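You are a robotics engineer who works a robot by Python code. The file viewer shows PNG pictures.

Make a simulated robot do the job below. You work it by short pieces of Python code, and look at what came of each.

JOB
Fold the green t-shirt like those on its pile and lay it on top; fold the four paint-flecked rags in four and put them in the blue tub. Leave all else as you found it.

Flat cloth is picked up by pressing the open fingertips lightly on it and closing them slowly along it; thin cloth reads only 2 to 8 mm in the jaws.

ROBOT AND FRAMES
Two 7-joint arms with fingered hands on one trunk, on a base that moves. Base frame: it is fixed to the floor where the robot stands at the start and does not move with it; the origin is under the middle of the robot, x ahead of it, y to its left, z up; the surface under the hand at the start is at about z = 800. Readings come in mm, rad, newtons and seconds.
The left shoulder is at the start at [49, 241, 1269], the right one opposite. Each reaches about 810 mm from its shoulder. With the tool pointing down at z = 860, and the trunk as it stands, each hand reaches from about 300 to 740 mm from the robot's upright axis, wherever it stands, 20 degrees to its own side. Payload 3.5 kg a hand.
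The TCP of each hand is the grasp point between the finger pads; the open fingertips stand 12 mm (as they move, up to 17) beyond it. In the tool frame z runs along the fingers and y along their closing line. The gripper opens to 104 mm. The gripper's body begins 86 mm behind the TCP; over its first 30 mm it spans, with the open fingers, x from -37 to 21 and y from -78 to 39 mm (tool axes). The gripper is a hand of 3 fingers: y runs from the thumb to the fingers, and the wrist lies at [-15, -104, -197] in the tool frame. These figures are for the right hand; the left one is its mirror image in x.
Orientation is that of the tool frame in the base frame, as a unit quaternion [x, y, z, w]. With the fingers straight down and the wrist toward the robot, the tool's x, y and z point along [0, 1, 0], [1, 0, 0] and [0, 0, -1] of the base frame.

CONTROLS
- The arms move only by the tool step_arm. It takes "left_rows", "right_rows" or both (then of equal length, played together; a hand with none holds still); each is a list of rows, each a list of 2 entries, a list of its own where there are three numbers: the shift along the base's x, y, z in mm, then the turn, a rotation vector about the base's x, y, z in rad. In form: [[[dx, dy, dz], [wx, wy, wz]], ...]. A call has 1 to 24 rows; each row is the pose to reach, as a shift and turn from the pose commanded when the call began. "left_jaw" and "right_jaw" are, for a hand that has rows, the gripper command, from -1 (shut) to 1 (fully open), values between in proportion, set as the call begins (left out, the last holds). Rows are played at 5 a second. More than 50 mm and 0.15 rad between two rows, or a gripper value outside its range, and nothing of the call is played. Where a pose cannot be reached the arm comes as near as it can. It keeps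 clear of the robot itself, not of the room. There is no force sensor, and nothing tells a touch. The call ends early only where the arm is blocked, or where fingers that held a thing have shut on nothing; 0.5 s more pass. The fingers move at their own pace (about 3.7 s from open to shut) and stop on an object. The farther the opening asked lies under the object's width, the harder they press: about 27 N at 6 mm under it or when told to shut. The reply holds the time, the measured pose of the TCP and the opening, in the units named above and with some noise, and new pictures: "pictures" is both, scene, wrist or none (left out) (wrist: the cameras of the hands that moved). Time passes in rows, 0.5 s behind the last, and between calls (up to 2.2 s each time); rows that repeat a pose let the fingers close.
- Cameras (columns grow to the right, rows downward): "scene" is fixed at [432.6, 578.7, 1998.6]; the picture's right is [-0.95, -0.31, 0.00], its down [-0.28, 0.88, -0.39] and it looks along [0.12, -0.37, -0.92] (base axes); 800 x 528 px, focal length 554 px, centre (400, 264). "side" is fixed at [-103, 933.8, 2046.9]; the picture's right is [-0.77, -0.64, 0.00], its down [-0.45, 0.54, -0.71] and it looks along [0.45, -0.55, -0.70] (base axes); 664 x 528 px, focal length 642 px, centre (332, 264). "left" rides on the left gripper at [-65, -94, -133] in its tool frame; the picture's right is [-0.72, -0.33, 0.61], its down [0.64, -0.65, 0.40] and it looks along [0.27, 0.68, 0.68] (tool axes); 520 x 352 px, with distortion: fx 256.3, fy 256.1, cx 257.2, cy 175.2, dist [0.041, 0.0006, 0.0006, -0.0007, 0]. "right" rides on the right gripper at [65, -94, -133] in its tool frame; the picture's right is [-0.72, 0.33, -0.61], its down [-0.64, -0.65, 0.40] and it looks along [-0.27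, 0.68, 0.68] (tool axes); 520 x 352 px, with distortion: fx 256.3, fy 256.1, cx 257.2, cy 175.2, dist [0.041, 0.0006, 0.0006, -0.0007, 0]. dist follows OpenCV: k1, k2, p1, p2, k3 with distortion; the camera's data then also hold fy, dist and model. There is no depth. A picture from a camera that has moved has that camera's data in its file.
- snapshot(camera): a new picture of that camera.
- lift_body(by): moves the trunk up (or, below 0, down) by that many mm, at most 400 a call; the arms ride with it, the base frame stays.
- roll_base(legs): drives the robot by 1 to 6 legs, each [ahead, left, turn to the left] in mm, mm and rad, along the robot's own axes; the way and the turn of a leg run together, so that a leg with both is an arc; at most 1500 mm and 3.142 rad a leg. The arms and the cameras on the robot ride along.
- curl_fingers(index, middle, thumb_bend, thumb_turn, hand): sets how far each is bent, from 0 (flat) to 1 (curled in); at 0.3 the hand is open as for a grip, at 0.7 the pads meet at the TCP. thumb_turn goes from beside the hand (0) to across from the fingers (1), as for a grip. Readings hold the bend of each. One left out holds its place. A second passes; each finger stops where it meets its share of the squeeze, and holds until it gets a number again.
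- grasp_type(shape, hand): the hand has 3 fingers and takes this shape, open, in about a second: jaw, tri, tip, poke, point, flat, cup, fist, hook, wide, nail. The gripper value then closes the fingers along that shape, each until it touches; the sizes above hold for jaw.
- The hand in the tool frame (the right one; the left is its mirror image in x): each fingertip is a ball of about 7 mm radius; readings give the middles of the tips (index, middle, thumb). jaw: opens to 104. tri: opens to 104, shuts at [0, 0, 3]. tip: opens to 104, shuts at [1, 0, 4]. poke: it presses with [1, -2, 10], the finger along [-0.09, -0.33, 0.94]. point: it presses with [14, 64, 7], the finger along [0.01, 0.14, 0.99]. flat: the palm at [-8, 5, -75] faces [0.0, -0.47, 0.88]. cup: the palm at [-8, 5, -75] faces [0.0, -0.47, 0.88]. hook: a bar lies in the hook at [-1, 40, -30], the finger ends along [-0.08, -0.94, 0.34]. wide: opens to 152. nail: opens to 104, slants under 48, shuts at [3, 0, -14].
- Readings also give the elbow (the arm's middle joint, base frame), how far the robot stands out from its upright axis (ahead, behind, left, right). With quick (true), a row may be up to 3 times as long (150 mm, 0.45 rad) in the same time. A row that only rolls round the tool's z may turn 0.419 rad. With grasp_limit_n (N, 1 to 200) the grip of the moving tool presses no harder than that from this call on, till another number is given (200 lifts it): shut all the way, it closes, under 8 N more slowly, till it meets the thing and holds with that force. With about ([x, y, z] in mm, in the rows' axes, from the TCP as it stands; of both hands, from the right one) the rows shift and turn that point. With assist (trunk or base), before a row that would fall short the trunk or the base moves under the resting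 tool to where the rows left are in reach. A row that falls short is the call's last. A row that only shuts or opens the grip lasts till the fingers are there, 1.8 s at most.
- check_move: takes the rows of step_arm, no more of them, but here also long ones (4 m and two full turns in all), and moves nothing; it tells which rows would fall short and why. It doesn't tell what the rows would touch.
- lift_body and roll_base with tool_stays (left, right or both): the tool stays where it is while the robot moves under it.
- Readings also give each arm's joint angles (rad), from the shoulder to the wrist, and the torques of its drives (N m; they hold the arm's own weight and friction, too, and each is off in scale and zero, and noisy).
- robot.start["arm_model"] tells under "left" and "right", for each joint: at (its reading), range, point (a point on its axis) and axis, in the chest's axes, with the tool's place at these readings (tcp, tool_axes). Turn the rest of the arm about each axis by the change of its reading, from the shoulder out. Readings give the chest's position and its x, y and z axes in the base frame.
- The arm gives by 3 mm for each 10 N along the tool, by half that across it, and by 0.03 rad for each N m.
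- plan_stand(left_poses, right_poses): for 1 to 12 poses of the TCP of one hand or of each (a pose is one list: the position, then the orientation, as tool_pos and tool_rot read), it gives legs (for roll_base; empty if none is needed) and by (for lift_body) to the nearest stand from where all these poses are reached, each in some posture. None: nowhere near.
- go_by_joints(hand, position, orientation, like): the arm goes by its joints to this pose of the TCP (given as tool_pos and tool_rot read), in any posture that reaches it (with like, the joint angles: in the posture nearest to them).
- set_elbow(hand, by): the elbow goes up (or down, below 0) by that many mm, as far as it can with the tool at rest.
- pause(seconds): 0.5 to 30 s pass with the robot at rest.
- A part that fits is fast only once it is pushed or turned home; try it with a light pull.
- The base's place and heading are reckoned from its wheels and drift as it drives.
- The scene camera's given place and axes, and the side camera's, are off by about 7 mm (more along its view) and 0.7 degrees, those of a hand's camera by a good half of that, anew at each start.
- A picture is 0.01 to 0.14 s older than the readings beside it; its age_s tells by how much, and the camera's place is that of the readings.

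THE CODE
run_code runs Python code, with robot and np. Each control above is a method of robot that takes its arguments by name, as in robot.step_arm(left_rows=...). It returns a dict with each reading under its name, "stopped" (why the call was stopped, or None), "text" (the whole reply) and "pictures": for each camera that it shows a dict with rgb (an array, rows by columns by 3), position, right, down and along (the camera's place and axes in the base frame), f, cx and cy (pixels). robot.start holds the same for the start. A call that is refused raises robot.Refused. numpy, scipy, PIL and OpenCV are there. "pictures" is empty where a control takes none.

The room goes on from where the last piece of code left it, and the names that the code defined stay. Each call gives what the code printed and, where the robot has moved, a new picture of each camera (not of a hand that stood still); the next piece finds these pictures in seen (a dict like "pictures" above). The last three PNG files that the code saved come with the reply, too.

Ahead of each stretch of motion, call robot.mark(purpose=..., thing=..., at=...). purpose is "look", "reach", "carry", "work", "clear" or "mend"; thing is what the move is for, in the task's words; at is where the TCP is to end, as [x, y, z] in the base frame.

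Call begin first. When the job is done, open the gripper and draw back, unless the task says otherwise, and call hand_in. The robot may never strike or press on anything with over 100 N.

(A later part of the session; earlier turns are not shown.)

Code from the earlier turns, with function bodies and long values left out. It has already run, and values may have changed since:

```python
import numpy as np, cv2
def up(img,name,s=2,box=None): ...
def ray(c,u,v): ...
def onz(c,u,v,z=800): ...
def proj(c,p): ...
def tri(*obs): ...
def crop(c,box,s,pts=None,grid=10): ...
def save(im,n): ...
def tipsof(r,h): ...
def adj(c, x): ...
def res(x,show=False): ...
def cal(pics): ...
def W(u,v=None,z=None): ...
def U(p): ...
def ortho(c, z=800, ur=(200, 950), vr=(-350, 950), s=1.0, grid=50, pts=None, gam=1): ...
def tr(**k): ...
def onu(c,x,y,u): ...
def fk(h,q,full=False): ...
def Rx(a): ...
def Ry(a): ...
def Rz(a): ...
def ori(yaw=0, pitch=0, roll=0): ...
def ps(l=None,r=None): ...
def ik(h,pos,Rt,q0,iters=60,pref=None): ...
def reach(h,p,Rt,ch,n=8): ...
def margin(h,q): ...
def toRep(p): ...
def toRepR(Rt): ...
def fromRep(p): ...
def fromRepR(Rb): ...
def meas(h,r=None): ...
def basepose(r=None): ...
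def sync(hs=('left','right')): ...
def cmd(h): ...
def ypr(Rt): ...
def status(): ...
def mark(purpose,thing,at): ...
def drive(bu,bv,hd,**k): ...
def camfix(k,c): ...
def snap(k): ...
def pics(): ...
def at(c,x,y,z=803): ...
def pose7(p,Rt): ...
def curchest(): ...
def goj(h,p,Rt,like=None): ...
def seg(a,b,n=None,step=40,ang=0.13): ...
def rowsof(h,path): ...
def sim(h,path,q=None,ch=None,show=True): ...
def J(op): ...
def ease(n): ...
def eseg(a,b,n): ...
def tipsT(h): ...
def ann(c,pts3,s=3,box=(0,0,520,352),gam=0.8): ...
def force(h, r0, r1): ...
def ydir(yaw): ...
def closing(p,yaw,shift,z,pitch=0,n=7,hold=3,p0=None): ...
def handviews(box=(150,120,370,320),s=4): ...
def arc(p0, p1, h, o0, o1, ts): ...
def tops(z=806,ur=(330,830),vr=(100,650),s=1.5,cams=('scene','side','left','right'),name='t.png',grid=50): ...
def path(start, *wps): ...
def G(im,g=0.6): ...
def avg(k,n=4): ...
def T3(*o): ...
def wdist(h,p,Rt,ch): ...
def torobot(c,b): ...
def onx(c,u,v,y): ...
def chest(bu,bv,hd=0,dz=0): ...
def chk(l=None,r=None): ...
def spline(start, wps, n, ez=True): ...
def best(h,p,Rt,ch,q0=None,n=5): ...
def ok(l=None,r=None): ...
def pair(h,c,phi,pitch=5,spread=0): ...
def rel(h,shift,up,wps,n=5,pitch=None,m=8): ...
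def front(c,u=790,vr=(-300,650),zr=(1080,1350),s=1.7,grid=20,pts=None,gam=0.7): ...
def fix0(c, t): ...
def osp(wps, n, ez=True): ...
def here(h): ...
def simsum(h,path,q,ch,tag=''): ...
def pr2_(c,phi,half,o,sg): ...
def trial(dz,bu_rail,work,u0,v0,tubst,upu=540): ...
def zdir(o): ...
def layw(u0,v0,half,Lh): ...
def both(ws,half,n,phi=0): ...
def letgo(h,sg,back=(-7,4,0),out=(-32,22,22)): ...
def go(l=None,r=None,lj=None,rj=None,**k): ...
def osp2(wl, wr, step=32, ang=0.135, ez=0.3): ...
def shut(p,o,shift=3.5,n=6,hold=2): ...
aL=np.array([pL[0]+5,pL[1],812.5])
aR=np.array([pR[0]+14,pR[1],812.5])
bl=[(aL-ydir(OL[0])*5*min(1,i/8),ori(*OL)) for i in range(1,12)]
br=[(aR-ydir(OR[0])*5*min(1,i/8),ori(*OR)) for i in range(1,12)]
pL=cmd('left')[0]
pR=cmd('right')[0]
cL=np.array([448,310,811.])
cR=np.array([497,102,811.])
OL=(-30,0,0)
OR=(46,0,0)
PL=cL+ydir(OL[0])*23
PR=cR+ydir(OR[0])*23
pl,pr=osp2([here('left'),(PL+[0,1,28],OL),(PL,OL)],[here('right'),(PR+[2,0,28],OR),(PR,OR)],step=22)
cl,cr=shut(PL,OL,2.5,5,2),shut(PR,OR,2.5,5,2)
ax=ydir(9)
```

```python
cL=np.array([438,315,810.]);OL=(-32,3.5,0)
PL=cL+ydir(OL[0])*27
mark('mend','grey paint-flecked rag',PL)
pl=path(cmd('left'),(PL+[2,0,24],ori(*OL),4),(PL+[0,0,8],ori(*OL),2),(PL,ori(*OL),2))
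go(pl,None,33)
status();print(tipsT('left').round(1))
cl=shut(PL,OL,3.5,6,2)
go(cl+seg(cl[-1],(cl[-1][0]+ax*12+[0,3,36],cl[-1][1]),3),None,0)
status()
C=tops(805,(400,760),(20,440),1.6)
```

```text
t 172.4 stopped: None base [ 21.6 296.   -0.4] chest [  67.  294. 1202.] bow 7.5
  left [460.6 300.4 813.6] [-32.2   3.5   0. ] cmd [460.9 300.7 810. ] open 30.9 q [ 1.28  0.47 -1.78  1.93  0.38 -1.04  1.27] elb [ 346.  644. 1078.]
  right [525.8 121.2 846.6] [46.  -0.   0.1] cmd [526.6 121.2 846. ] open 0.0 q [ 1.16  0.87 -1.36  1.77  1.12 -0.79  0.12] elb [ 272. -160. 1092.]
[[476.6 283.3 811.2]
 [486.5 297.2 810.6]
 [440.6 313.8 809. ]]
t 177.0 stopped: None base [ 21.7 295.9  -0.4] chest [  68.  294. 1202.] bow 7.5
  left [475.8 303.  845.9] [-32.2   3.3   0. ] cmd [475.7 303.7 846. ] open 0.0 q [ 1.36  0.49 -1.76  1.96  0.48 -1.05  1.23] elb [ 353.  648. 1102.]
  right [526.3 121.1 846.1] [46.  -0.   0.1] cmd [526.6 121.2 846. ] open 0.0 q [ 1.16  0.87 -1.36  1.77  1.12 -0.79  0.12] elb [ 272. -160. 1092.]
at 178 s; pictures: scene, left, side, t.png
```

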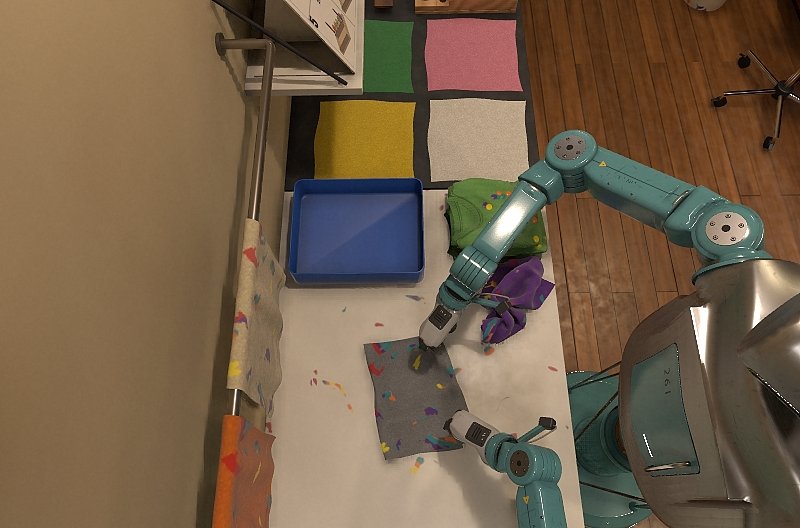

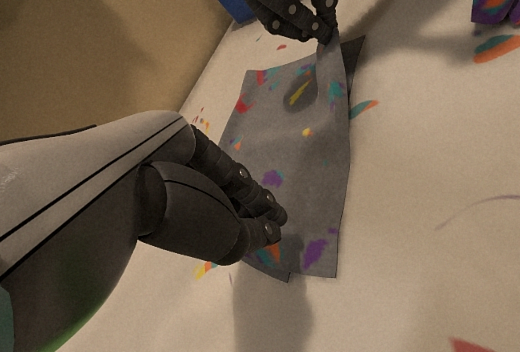

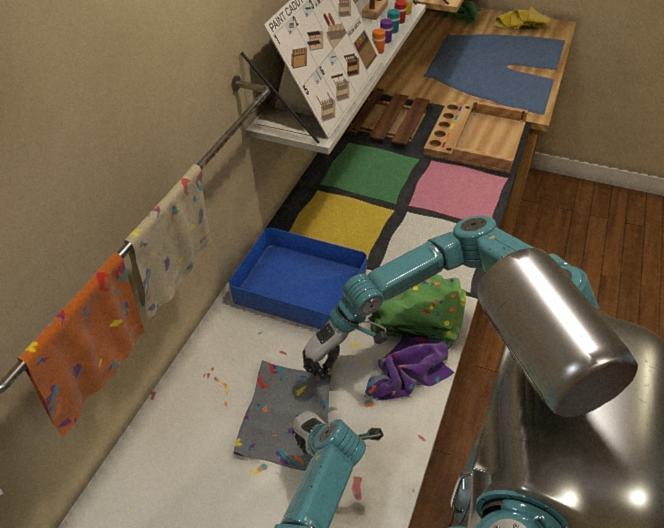

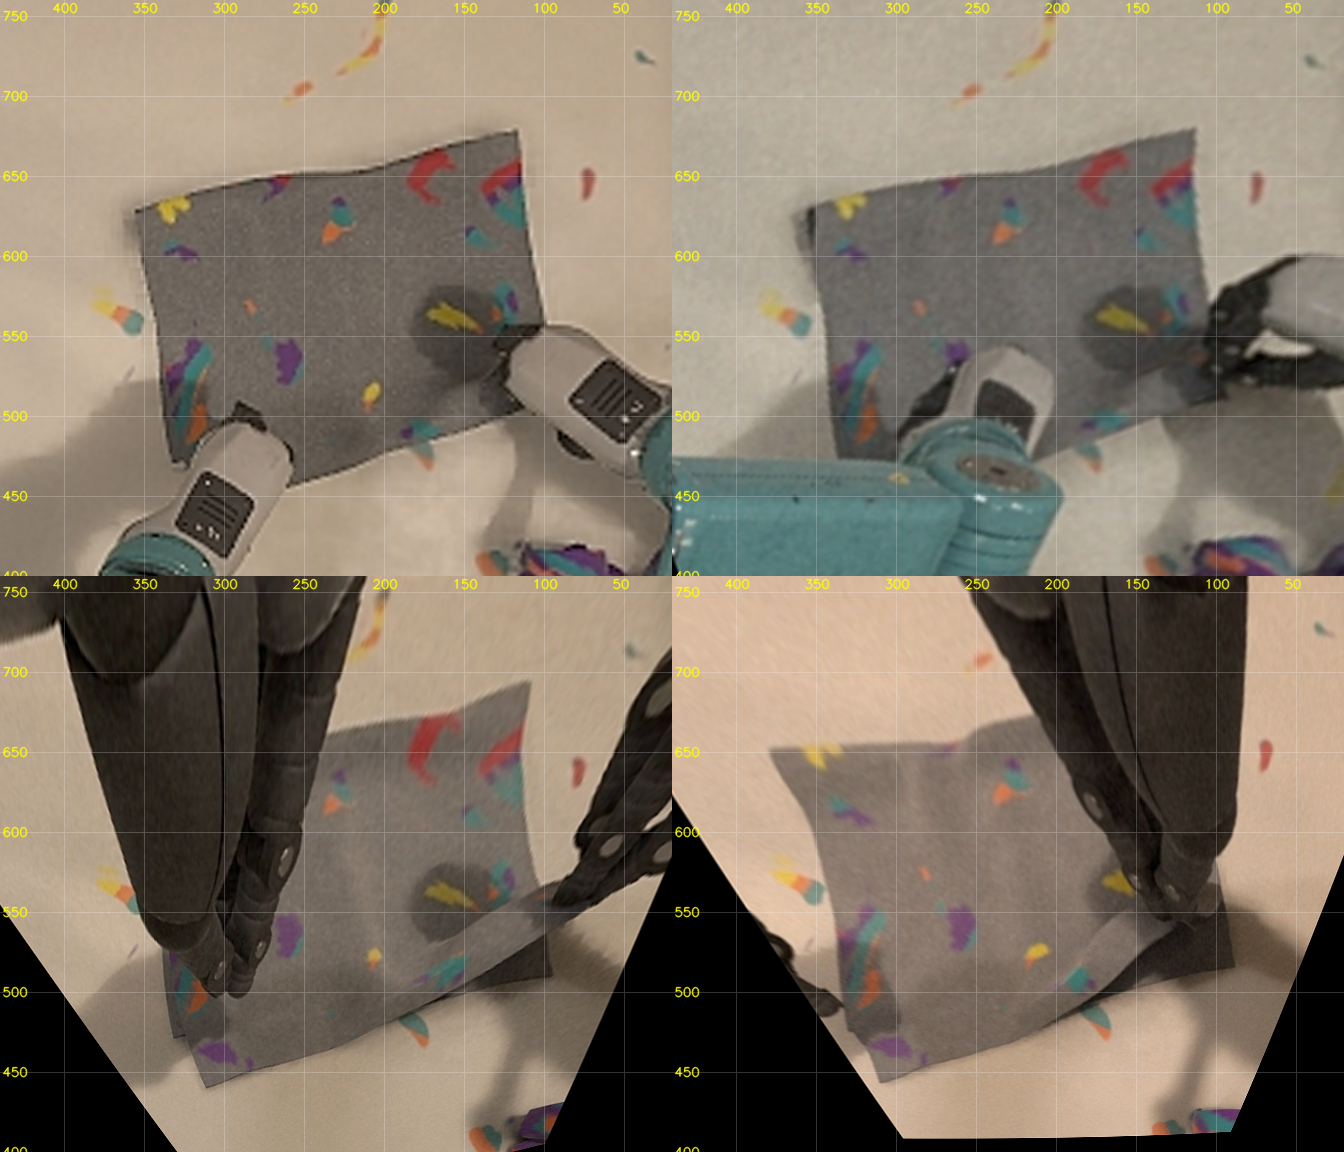

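```python
OL=(-68,1,0);PL=np.array([461,297.5,811.])
mark('mend','grey paint-flecked rag',PL)
pl=path(cmd('left'),(PL+[2,0,22],ori(*OL),6),(PL+[0,0,7],ori(*OL),2),(PL,ori(*OL),2))
go(pl,None,39)
status();print(tipsT('left').round(1))
A=snap('left')
cl=shut(PL,OL,0,6,3)
go(cl,None,0)
status();print(tipsT('left').round(1))
B=snap('left');Br=snap('right')
save(G(np.hstack([crop(A,(180,150,380,320),4,grid=0),crop(B,(180,150,380,320),4,grid=0)]),0.6),'h.png')
save(G(crop(Br,(20,0,260,140),5,grid=0),0.7),'r.png')
```

```text
t 179.9 stopped: None base [ 21.7 295.9  -0.4] chest [  68.  294. 1201.] bow 7.5
  left [461.6 297.1 812.5] [-68.1   1.1  -0. ] cmd [461.  297.5 811. ] open 39.9 q [ 1.55  0.45 -2.03  1.75  1.   -0.45  0.46] elb [ 369.  638. 1143.]
  right [526.2 121.1 846.2] [46.  -0.   0.1] cmd [526.6 121.2 846. ] open 0.0 q [ 1.16  0.87 -1.36  1.77  1.12 -0.79  0.12] elb [ 271. -161. 1092.]
[[465.3 270.7 809.1]
 [481.3 277.4 809.2]
 [451.4 322.5 809. ]]
t 183.9 stopped: None base [ 21.7 295.9  -0.4] chest [  68.  294. 1201.] bow 7.5
  left [461.9 296.  813.6] [-68.1   1.3   0. ] cmd [461.  297.5 811. ] open 0.0 q [ 1.55  0.45 -2.03  1.75  1.   -0.45  0.46] elb [ 369.  638. 1144.]
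  right [525.8 122.2 845.9] [45.9 -0.1  0.2] cmd [526.6 121.2 846. ] open 0.0 q [ 1.16  0.87 -1.36  1.78  1.12 -0.79  0.12] elb [ 272. -160. 1092.]
[[457.2 288.8 809.6]
 [472.5 295.2 808.6]
 [461.  303.6 810.3]]
at 184 s; pictures: scene, left, side, h.png, r.png
```

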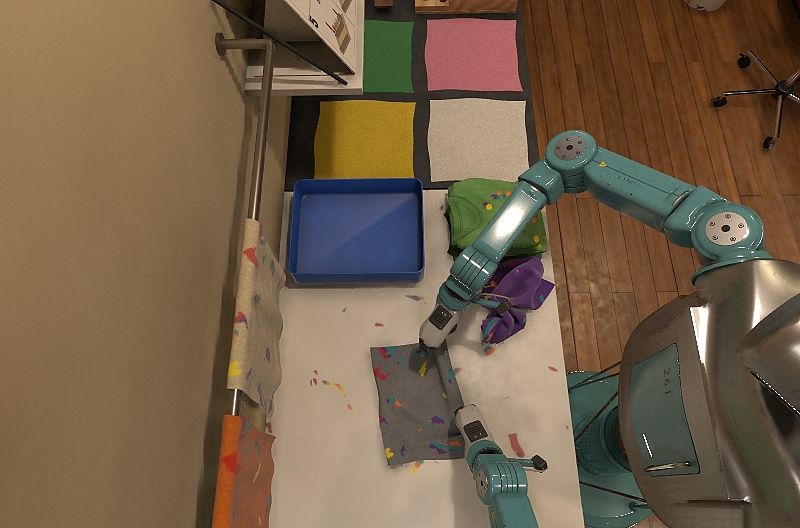

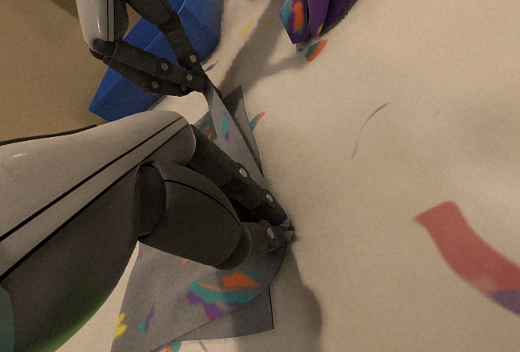

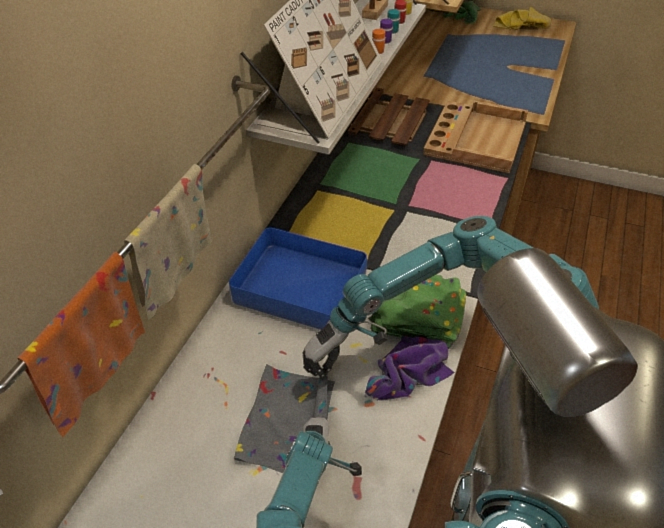

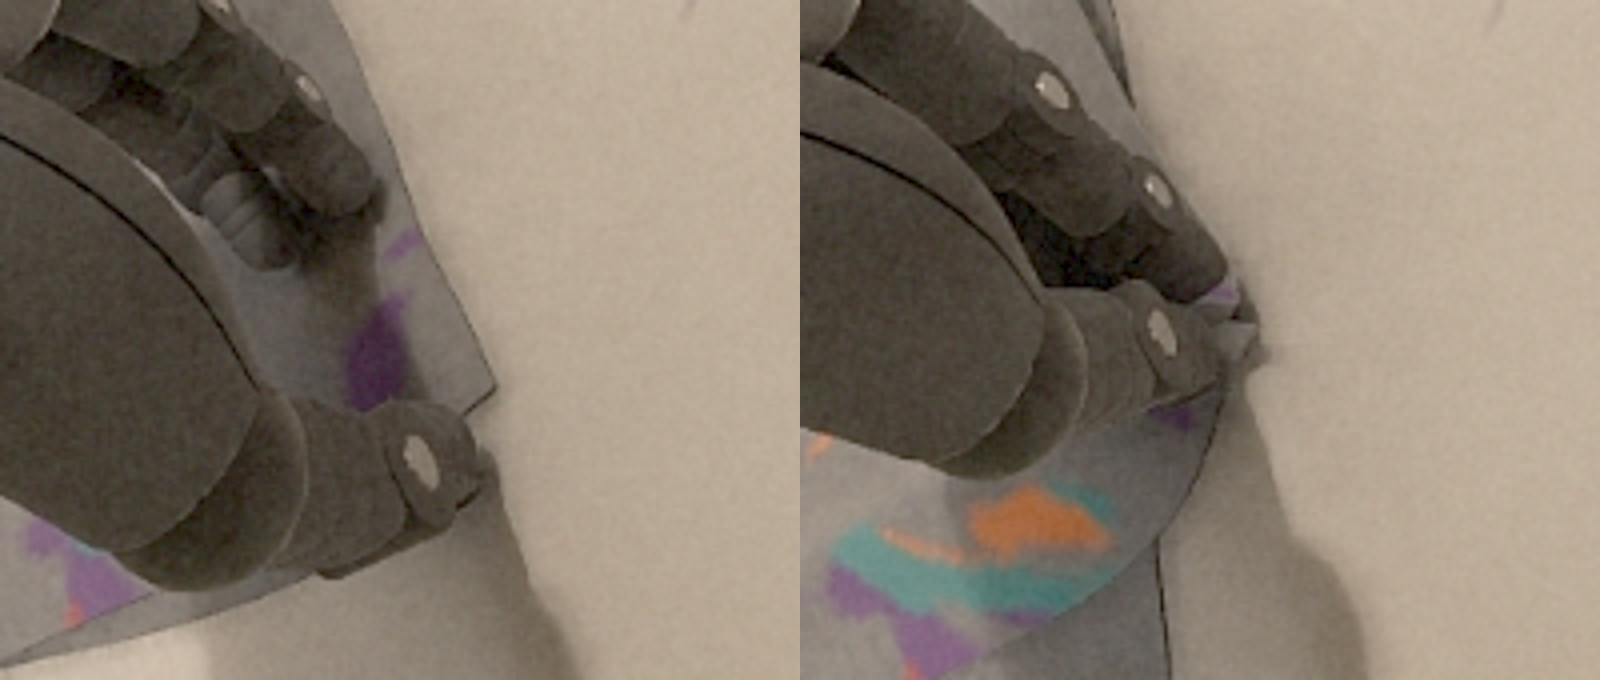

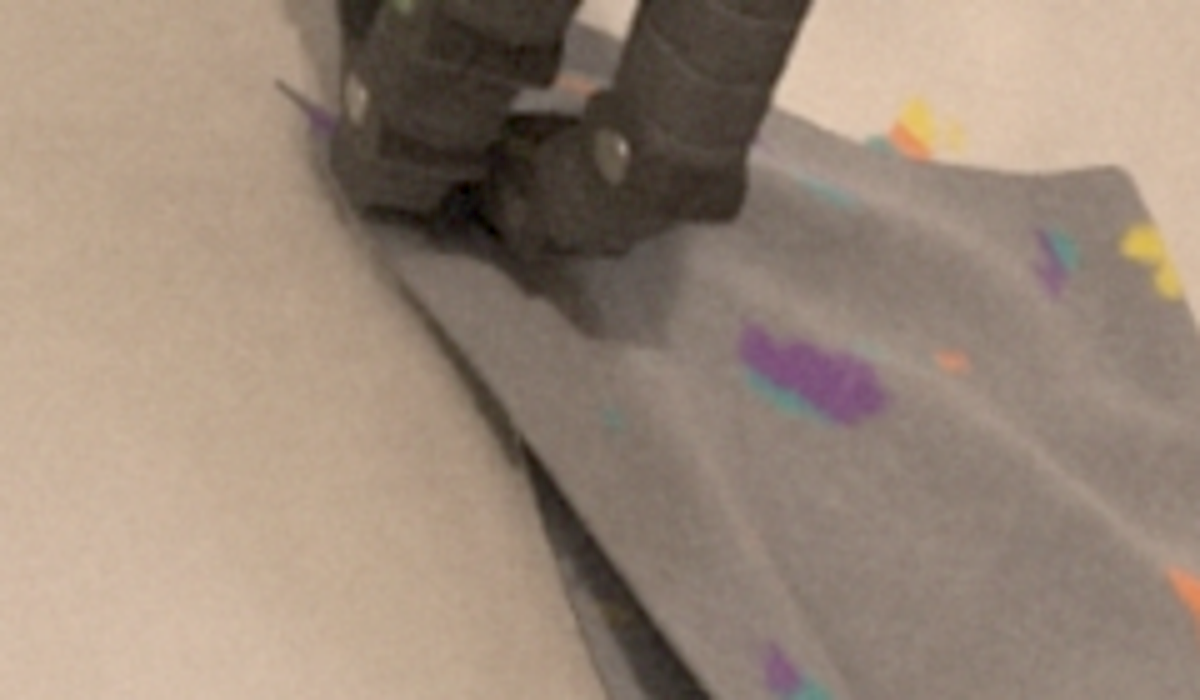

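```python
C=tops(803,(400,760),(20,440),1.6,name='t0.png')
ax=ydir(8);nx=ydir(98)
c0=np.array([490,218,0.])   # middle of the lower layer's near edge (approx.)
def pp(s,z,half,sg,dv=0): return c0+ax*s+nx*(sg*half+dv)+[0,0,z]
OL=(-68,1,0);OR=(46,0,0)
wl=[here('left'),(pp(8,850,91,1,-6),(-66,0,0)),(pp(85,912,91,1,-4),(-66,0,3)),(pp(178,955,91,1,-3),(-66,0,8))]
wr=[here('right'),(pp(45,872,93,-1,-4),(48,0,0)),(pp(105,920,93,-1,-4),(50,0,-3)),(pp(182,955,93,-1,-3),(52,0,-8))]
pl,pr=osp2(wl,wr,step=24)
print(len(pl),ok(pl,pr),[round(np.linalg.norm(a[0]-b[0])) for a,b in zip(pl,pr)],pl[-1][0],pr[-1][0])
```

```text
10 True [189, 187, 186, 186, 185, 185, 185, 185, 184, 184] [654.02 329.92 955.  ] [683.59 148.26 955.  ]
at 184 s; pictures: scene, side, t0.png
```

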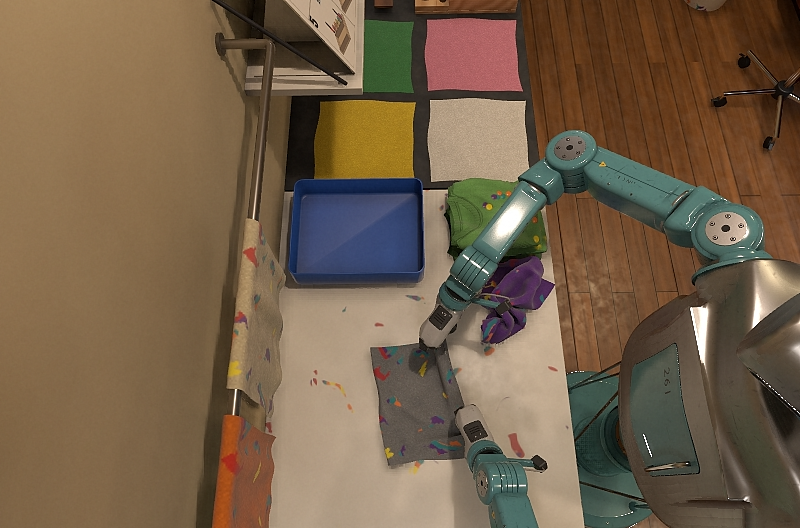

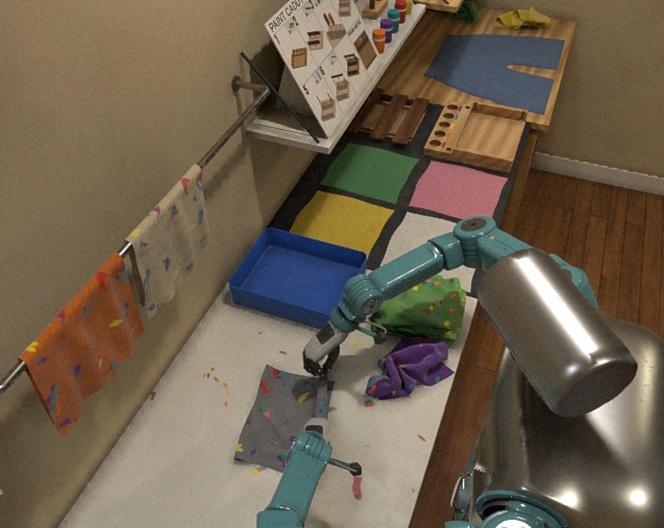

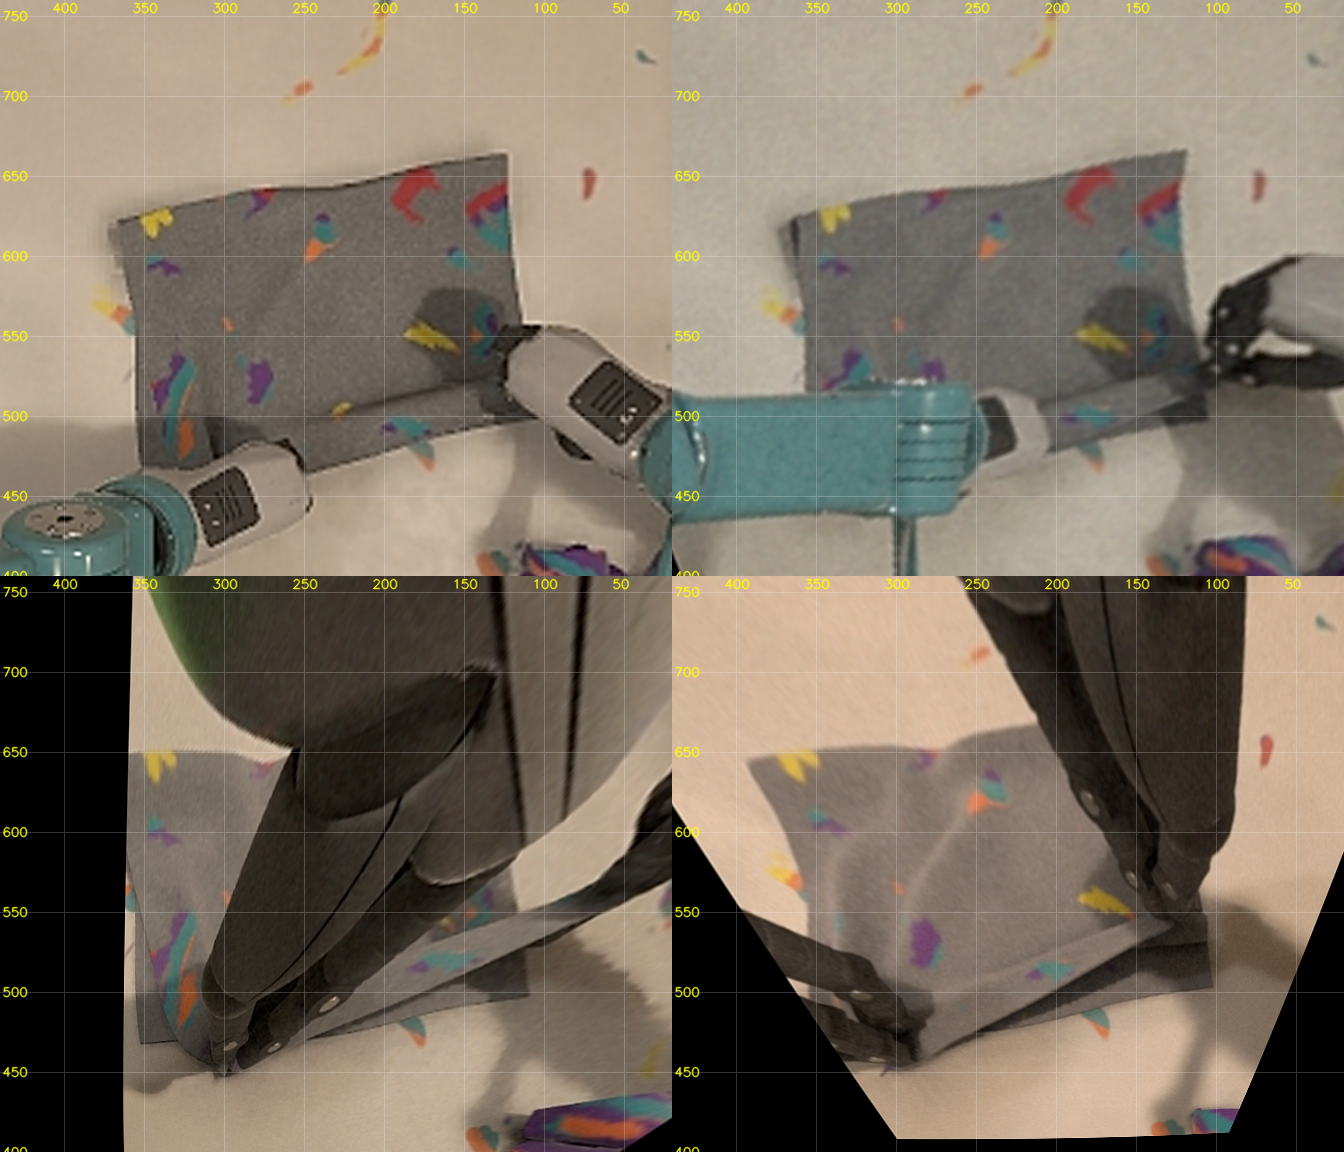

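```python
ax=ydir(7);nx=ydir(97);c0=np.array([484,230.5,0.])
def pp(s,t,z): return c0+ax*s+nx*t+[0,0,z]
EL=np.array([487,312,816.]);ER=np.array([523,133,817.])
tl=(EL-c0)@nx;tr=(ER-c0)@nx;sl=(EL-c0)@ax;sr=(ER-c0)@ax;print(tl,tr,sl,sr)
wl=[here('left'),(pp(14,tl-8,852),(-67,0,0)),(pp(92,tl-1,918),(-66,0,3)),(pp(176,tl,962),(-66,0,8))]
wr=[here('right'),(pp(48,tr-6,868),(48,0,0)),(pp(106,tr-1,918),(50,0,-3)),(pp(184,tr,955),(52,0,-8))]
pl,pr=osp2(wl,wr,step=24)
wl2=[wl[-1],(pp(128,tl,925),(-68,0,5)),(pp(66,tl,872),(-72,0,2)),(EL+[6,0,12],(-76,0,0)),(EL,(-78,0,0))]
wr2=[wr[-1],(pp(138,tr,922),(52,0,-5)),(pp(80,tr,872),(52,0,-2)),(ER+[6,0,12],(51,0,0)),(ER,(51,0,0))]
pl2,pr2=osp2(wl2,wr2,step=22)
print([round(np.linalg.norm(a[0]-b[0])) for a,b in zip(pl+pl2,pr+pr2)],ok(pl+pl2,pr+pr2))
mark('mend','grey paint-flecked rag',EL)
go(pl+pl2,pr+pr2)
status()
C=tops(804,(400,760),(20,440),1.6)
```

```text
80.52690332855231 -101.52615417782965 12.909989942443485 26.827038932009682
[188, 185, 183, 182, 182, 183, 183, 183, 182, 182, 182, 182, 182, 182, 183, 183, 183, 183, 183, 183] True
t 188.4 stopped: None base [ 21.7 295.9  -0.4] chest [  68.  294. 1201.] bow 7.5
  left [486.6 311.9 816.3] [-77.9  -0.1   0.1] cmd [487. 312. 816.] open 0.0 q [ 1.6   0.43 -2.06  1.6   1.63 -0.41 -0.27] elb [ 374.  633. 1156.]
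  right [523.  133.2 817.4] [50.7  0.2 -0.1] cmd [523. 133. 817.] open 0.0 q [ 1.13  0.82 -1.4   1.71  1.15 -0.73 -0.01] elb [ 276. -150. 1080.]
at 188 s; pictures: scene, right, left, side, t.png
```

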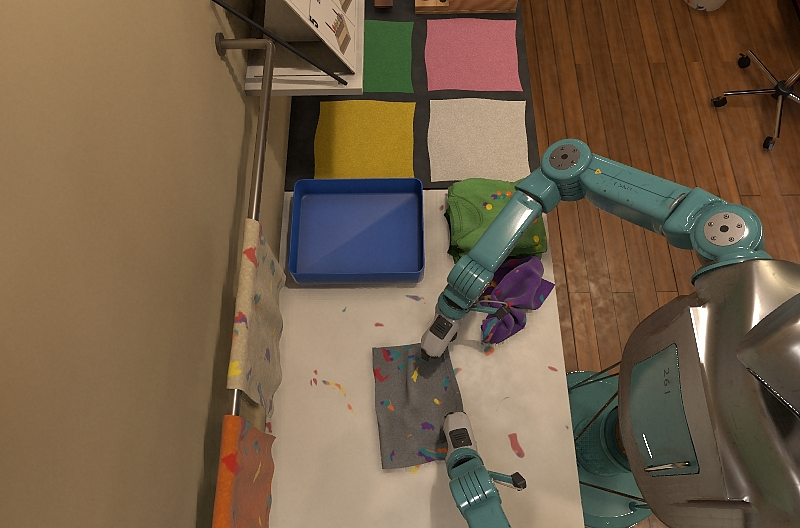

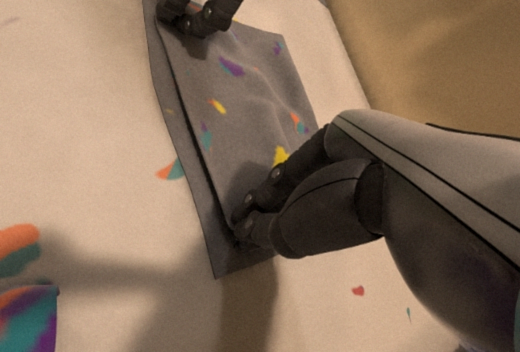

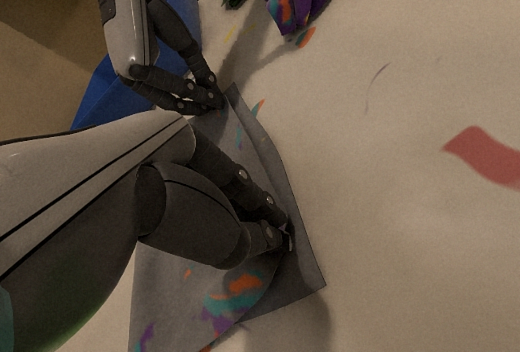

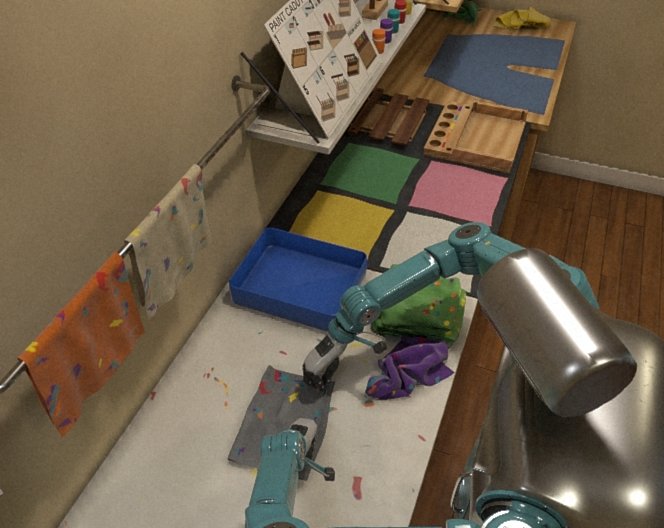

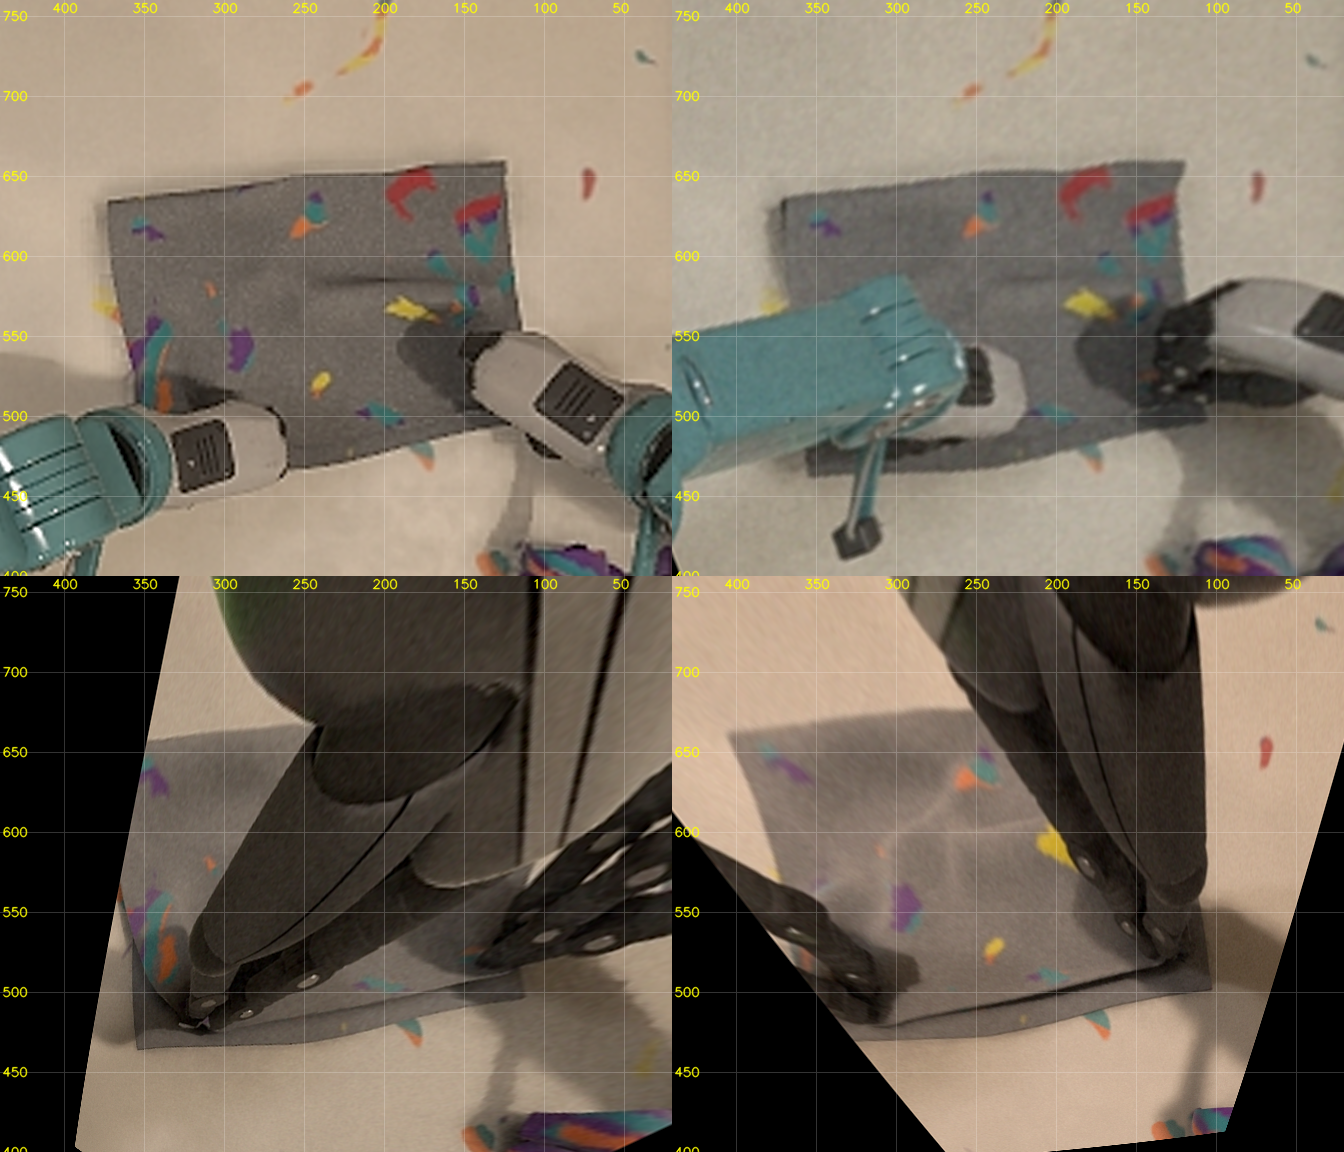

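```python
def release(h,pre,shift,n=6,up=34,out=0):
    p,o=here(h);a=p+np.array(pre,float);b=a-ydir(o[0])*shift
    return seg(cmd(h),(a,ori(*o)),2),seg((a,ori(*o)),(b,ori(*o)),n)+eseg((b,ori(*o)),(b-ydir(o[0])*out+[0,0,up],ori(*o)),3)
l1,l2=release('left',[-5,1,0],19,out=5);r1,r2=release('right',[-7,-1,0],15,out=5)
mark('clear','grey paint-flecked rag',l2[-1][0])
go(l1,r1);go(l2,r2,36,30)
status()
C=tops(804,(400,760),(20,440),1.6)
```

```text
t 191.3 stopped: None base [ 21.7 295.9  -0.4] chest [  68.  294. 1201.] bow 7.6
  left [477.4 336.6 850.1] [-77.8  -0.1   0.1] cmd [477.  336.5 850. ] open 36.3 q [ 1.68  0.54 -2.05  1.74  1.61 -0.46 -0.24] elb [ 363.  664. 1178.]
  right [503.3 116.2 850.7] [50.8  0.1 -0.1] cmd [503.4 116.5 851. ] open 30.2 q [ 1.15  0.93 -1.36  1.85  1.18 -0.78  0.03] elb [ 258. -174. 1097.]
at 191 s; pictures: scene, right, left, side, t.png
```

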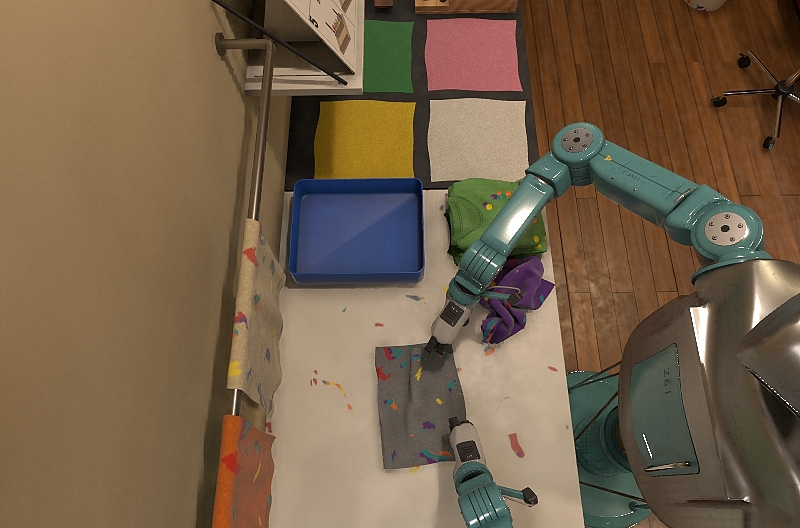

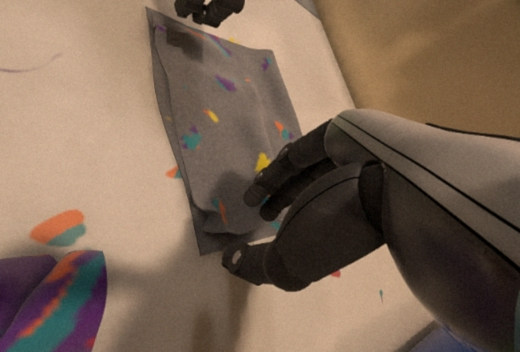

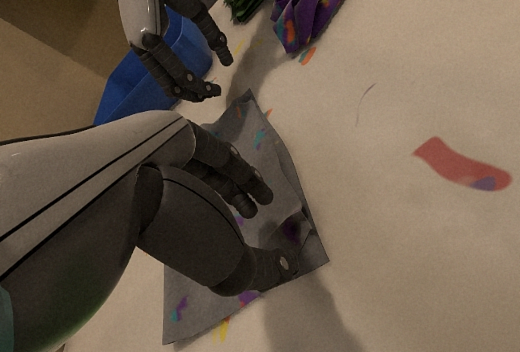

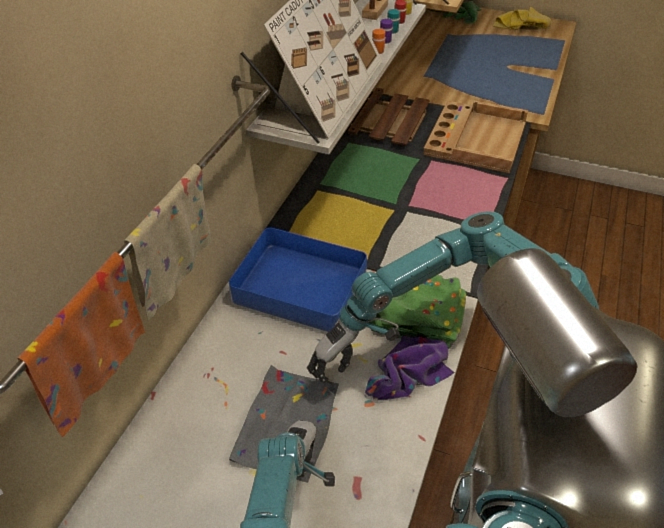

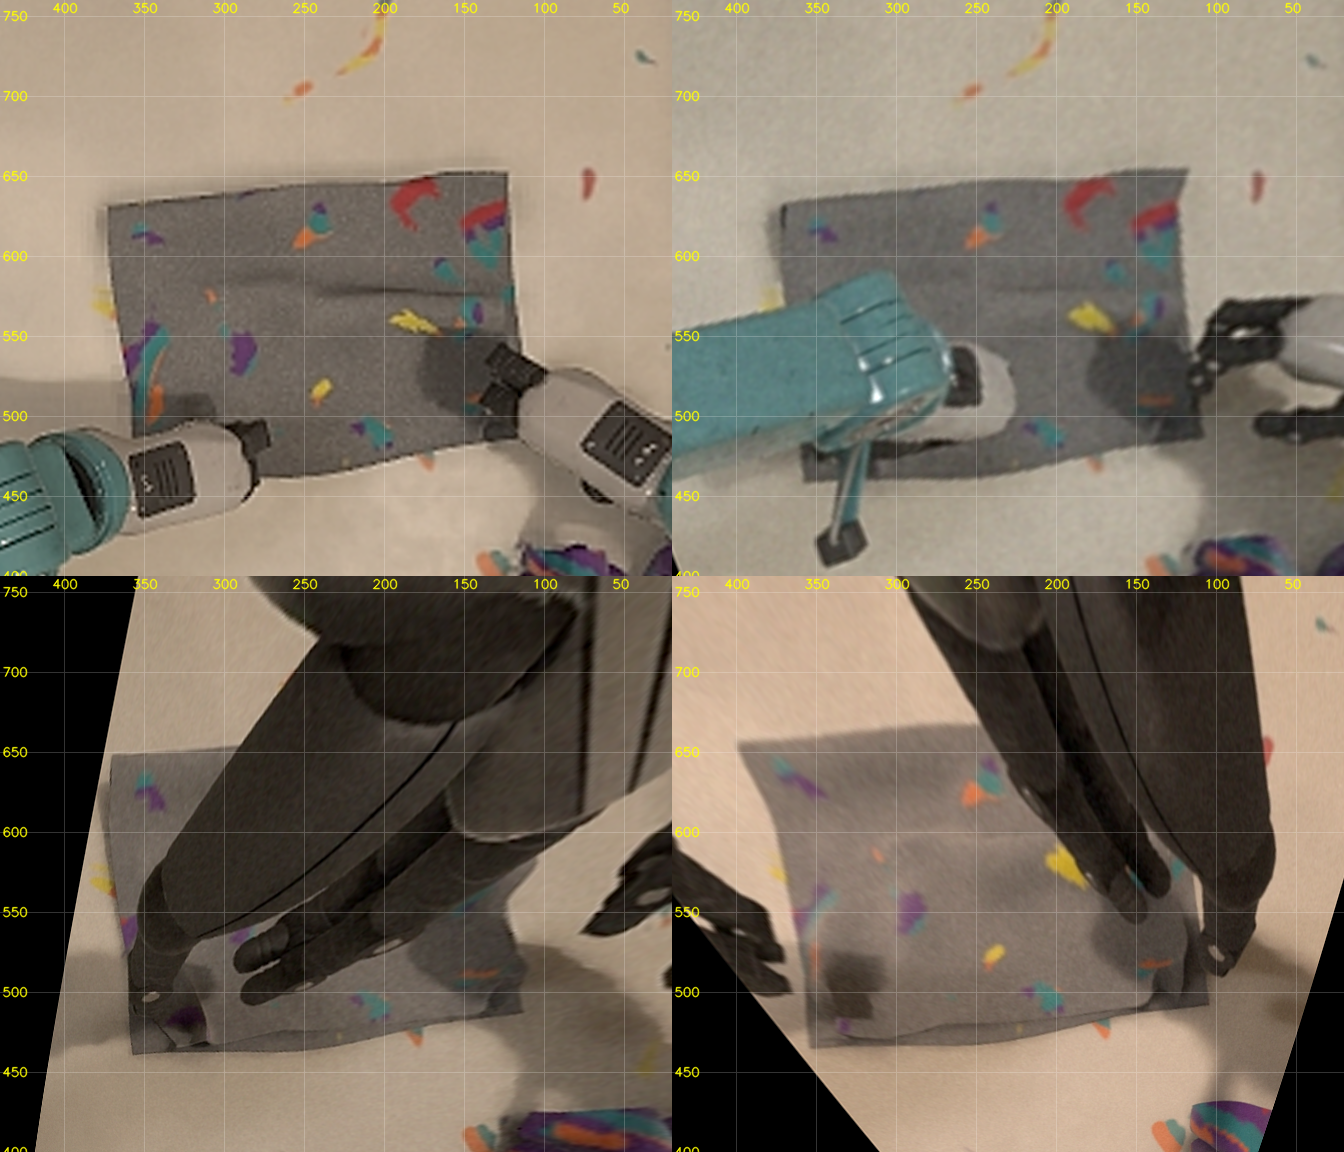

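```python
L=avg('left',4);R_=avg('right',4)
save(G(np.hstack([crop(L,(210,170,350,310),5.5,grid=20),crop(R_,(160,150,300,290),5.5,grid=20)]),0.6),'h.png')
save(G(np.hstack([crop(L,(200,70,300,170),7,grid=20),crop(R_,(130,0,290,100),5.5,grid=20)[:700] if False else cv2.copyMakeBorder(crop(R_,(130,0,290,100),5.5,grid=20),0,150,0,0,0)]),0.6),'h2.png')
```

```text
at 191 s; pictures: h.png, h2.png
```

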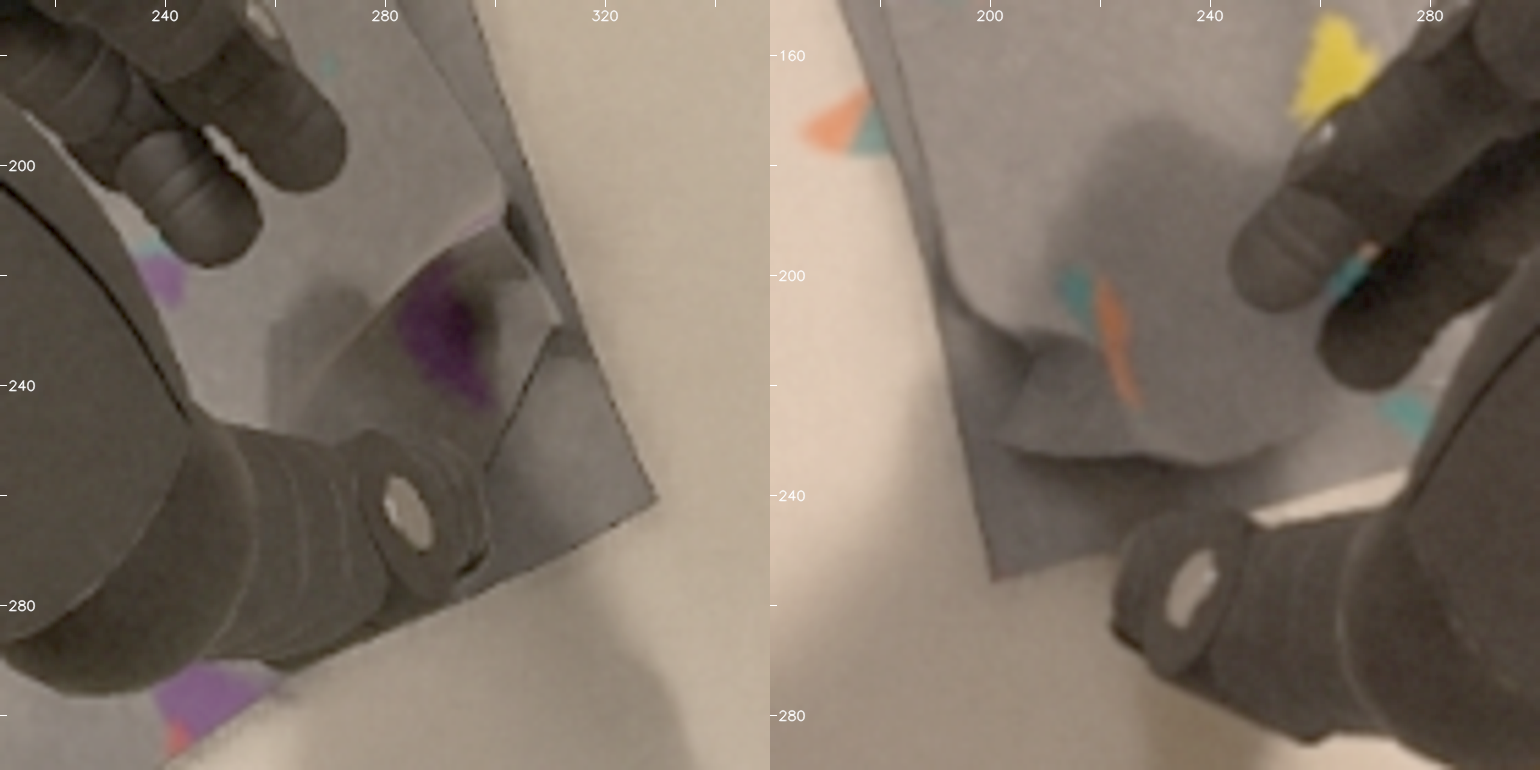

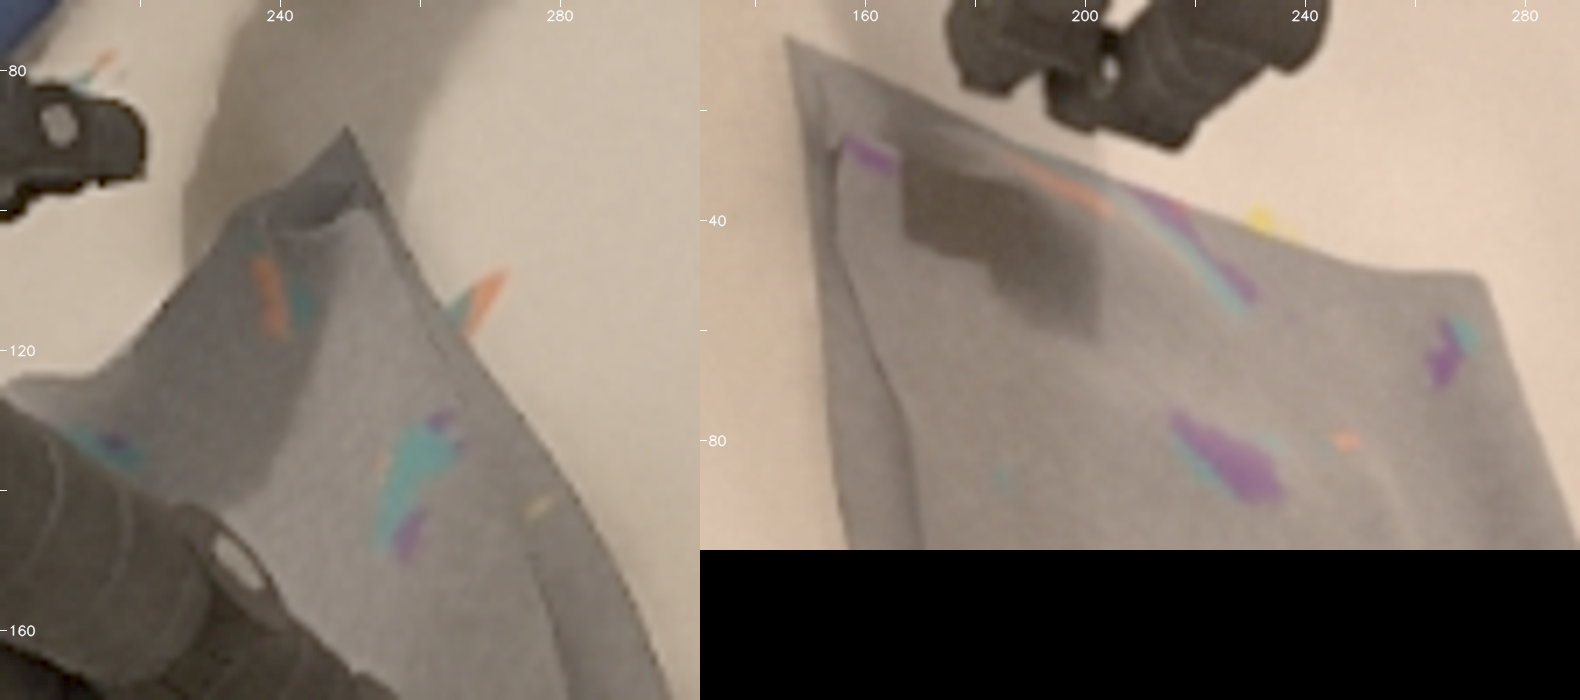

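```python
def unit(a): a=np.array(a,float);return a/np.linalg.norm(a)
def plan2(NL,FL,NR,FR,sn=30,sf=28,op=33,yl=-85,yr=85,rl=0,rr=-14,ins=24):
    NL,FL,NR,FR=[np.array([a[0],a[1],0.]) for a in (NL,FL,NR,FR)]
    eL=unit(FL-NL);eR=unit(FR-NR);nL=np.array([eL[1],-eL[0],0]);nR=np.array([-eR[1],eR[0],0])
    h=(op+14)/2
    d={}
    d['pl']=NL+eL*sn-nL*8+ydir(yl)*h; d['pr']=FL-eL*sf-nL*8-ydir(yr)*h
    d['el']=NR+eR*sn+nR*ins; d['er']=FR-eR*sf+nR*ins
    d['ol']=(yl,0,rl);d['or']=(yr,0,rr);return d
D=plan2((462,357),(631,372),(487,110),(653,122),yl=-84,yr=88,rl=4,rr=-16)
print(D)
Z=lambda p,z:np.array([p[0],p[1],z],float)
pl,pr=osp2([here('left'),(Z(D['pl'],858)+[-8,0,0],D['ol']),(Z(D['pl'],850),D['ol']),(Z(D['pl'],811),D['ol'])],
           [here('right'),(Z(D['pr'],872)+[-25,-110,0],(72,0,-9)),(Z(D['pr'],852)+[0,-6,0],D['or']),(Z(D['pr'],811),D['or'])],step=30)
print(len(pl),ok(pl,pr))
ts=np.arange(1,15)/14
fl=arc(Z(D['pl'],812)+ydir(-84)*17,Z(D['el'],826),80,D['ol'],(-84,-5,4),ts);fr=arc(Z(D['pr'],812)-ydir(88)*17,Z(D['er'],826),80,D['or'],(88,8,-14),ts)
ql=simsum('left',pl,None,curchest());qr=simsum('right',pr,None,curchest())
simsum('left',fl,ql,curchest());simsum('right',fr,qr,curchest())
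print(ok(pl[-1:]+fl,pr[-1:]+fr))
print(ori(-84,0,4)[:,2],ori(88,0,-16)[:,2])
```

```text
{'pl': array([493.63, 344.25,   0.  ]), 'pr': array([601.58, 354.01,   0.  ]), 'el': array([515.19, 136.1 ,   0.  ]), 'er': array([623.34, 143.92,   0.  ]), 'ol': (-84, 0, 4), 'or': (88, 0, -16)}
12 True
 left err 0 margin 0.53 at 0 / 12 [ 1.68  0.55 -2.04  1.74  1.63 -0.47 -0.28] end [ 1.56  0.52 -2.01  1.6   1.71 -0.45 -0.56] elbow zmin [ 361.  659. 1146.]
 right err 0 margin 0.44 at 11 / 12 [ 1.24  0.04 -1.41  0.89  1.44 -0.75 -0.95] end [ 1.24  0.04 -1.41  0.89  1.44 -0.75 -0.95] elbow zmin [ 358.   66. 1067.]
 left err 0 margin 0.21 at 13 / 14 [ 1.5  -0.19 -1.92  0.91  1.8  -0.66 -0.47] end [ 1.5  -0.19 -1.92  0.91  1.8  -0.66 -0.47] elbow zmin [ 372.  447. 1131.]
 right err 0 margin 0.54 at 0 / 14 [ 1.26  0.14 -1.4   1.02  1.45 -0.78 -0.91] end [ 1.15  0.5  -1.15  0.98  1.84 -0.95 -1.5 ] elbow zmin [ 325.  -71. 1062.]
True
[ 0.07  0.01 -1.  ] [ 0.28 -0.01 -0.96]
at 191 s; pictures: scene, side
```

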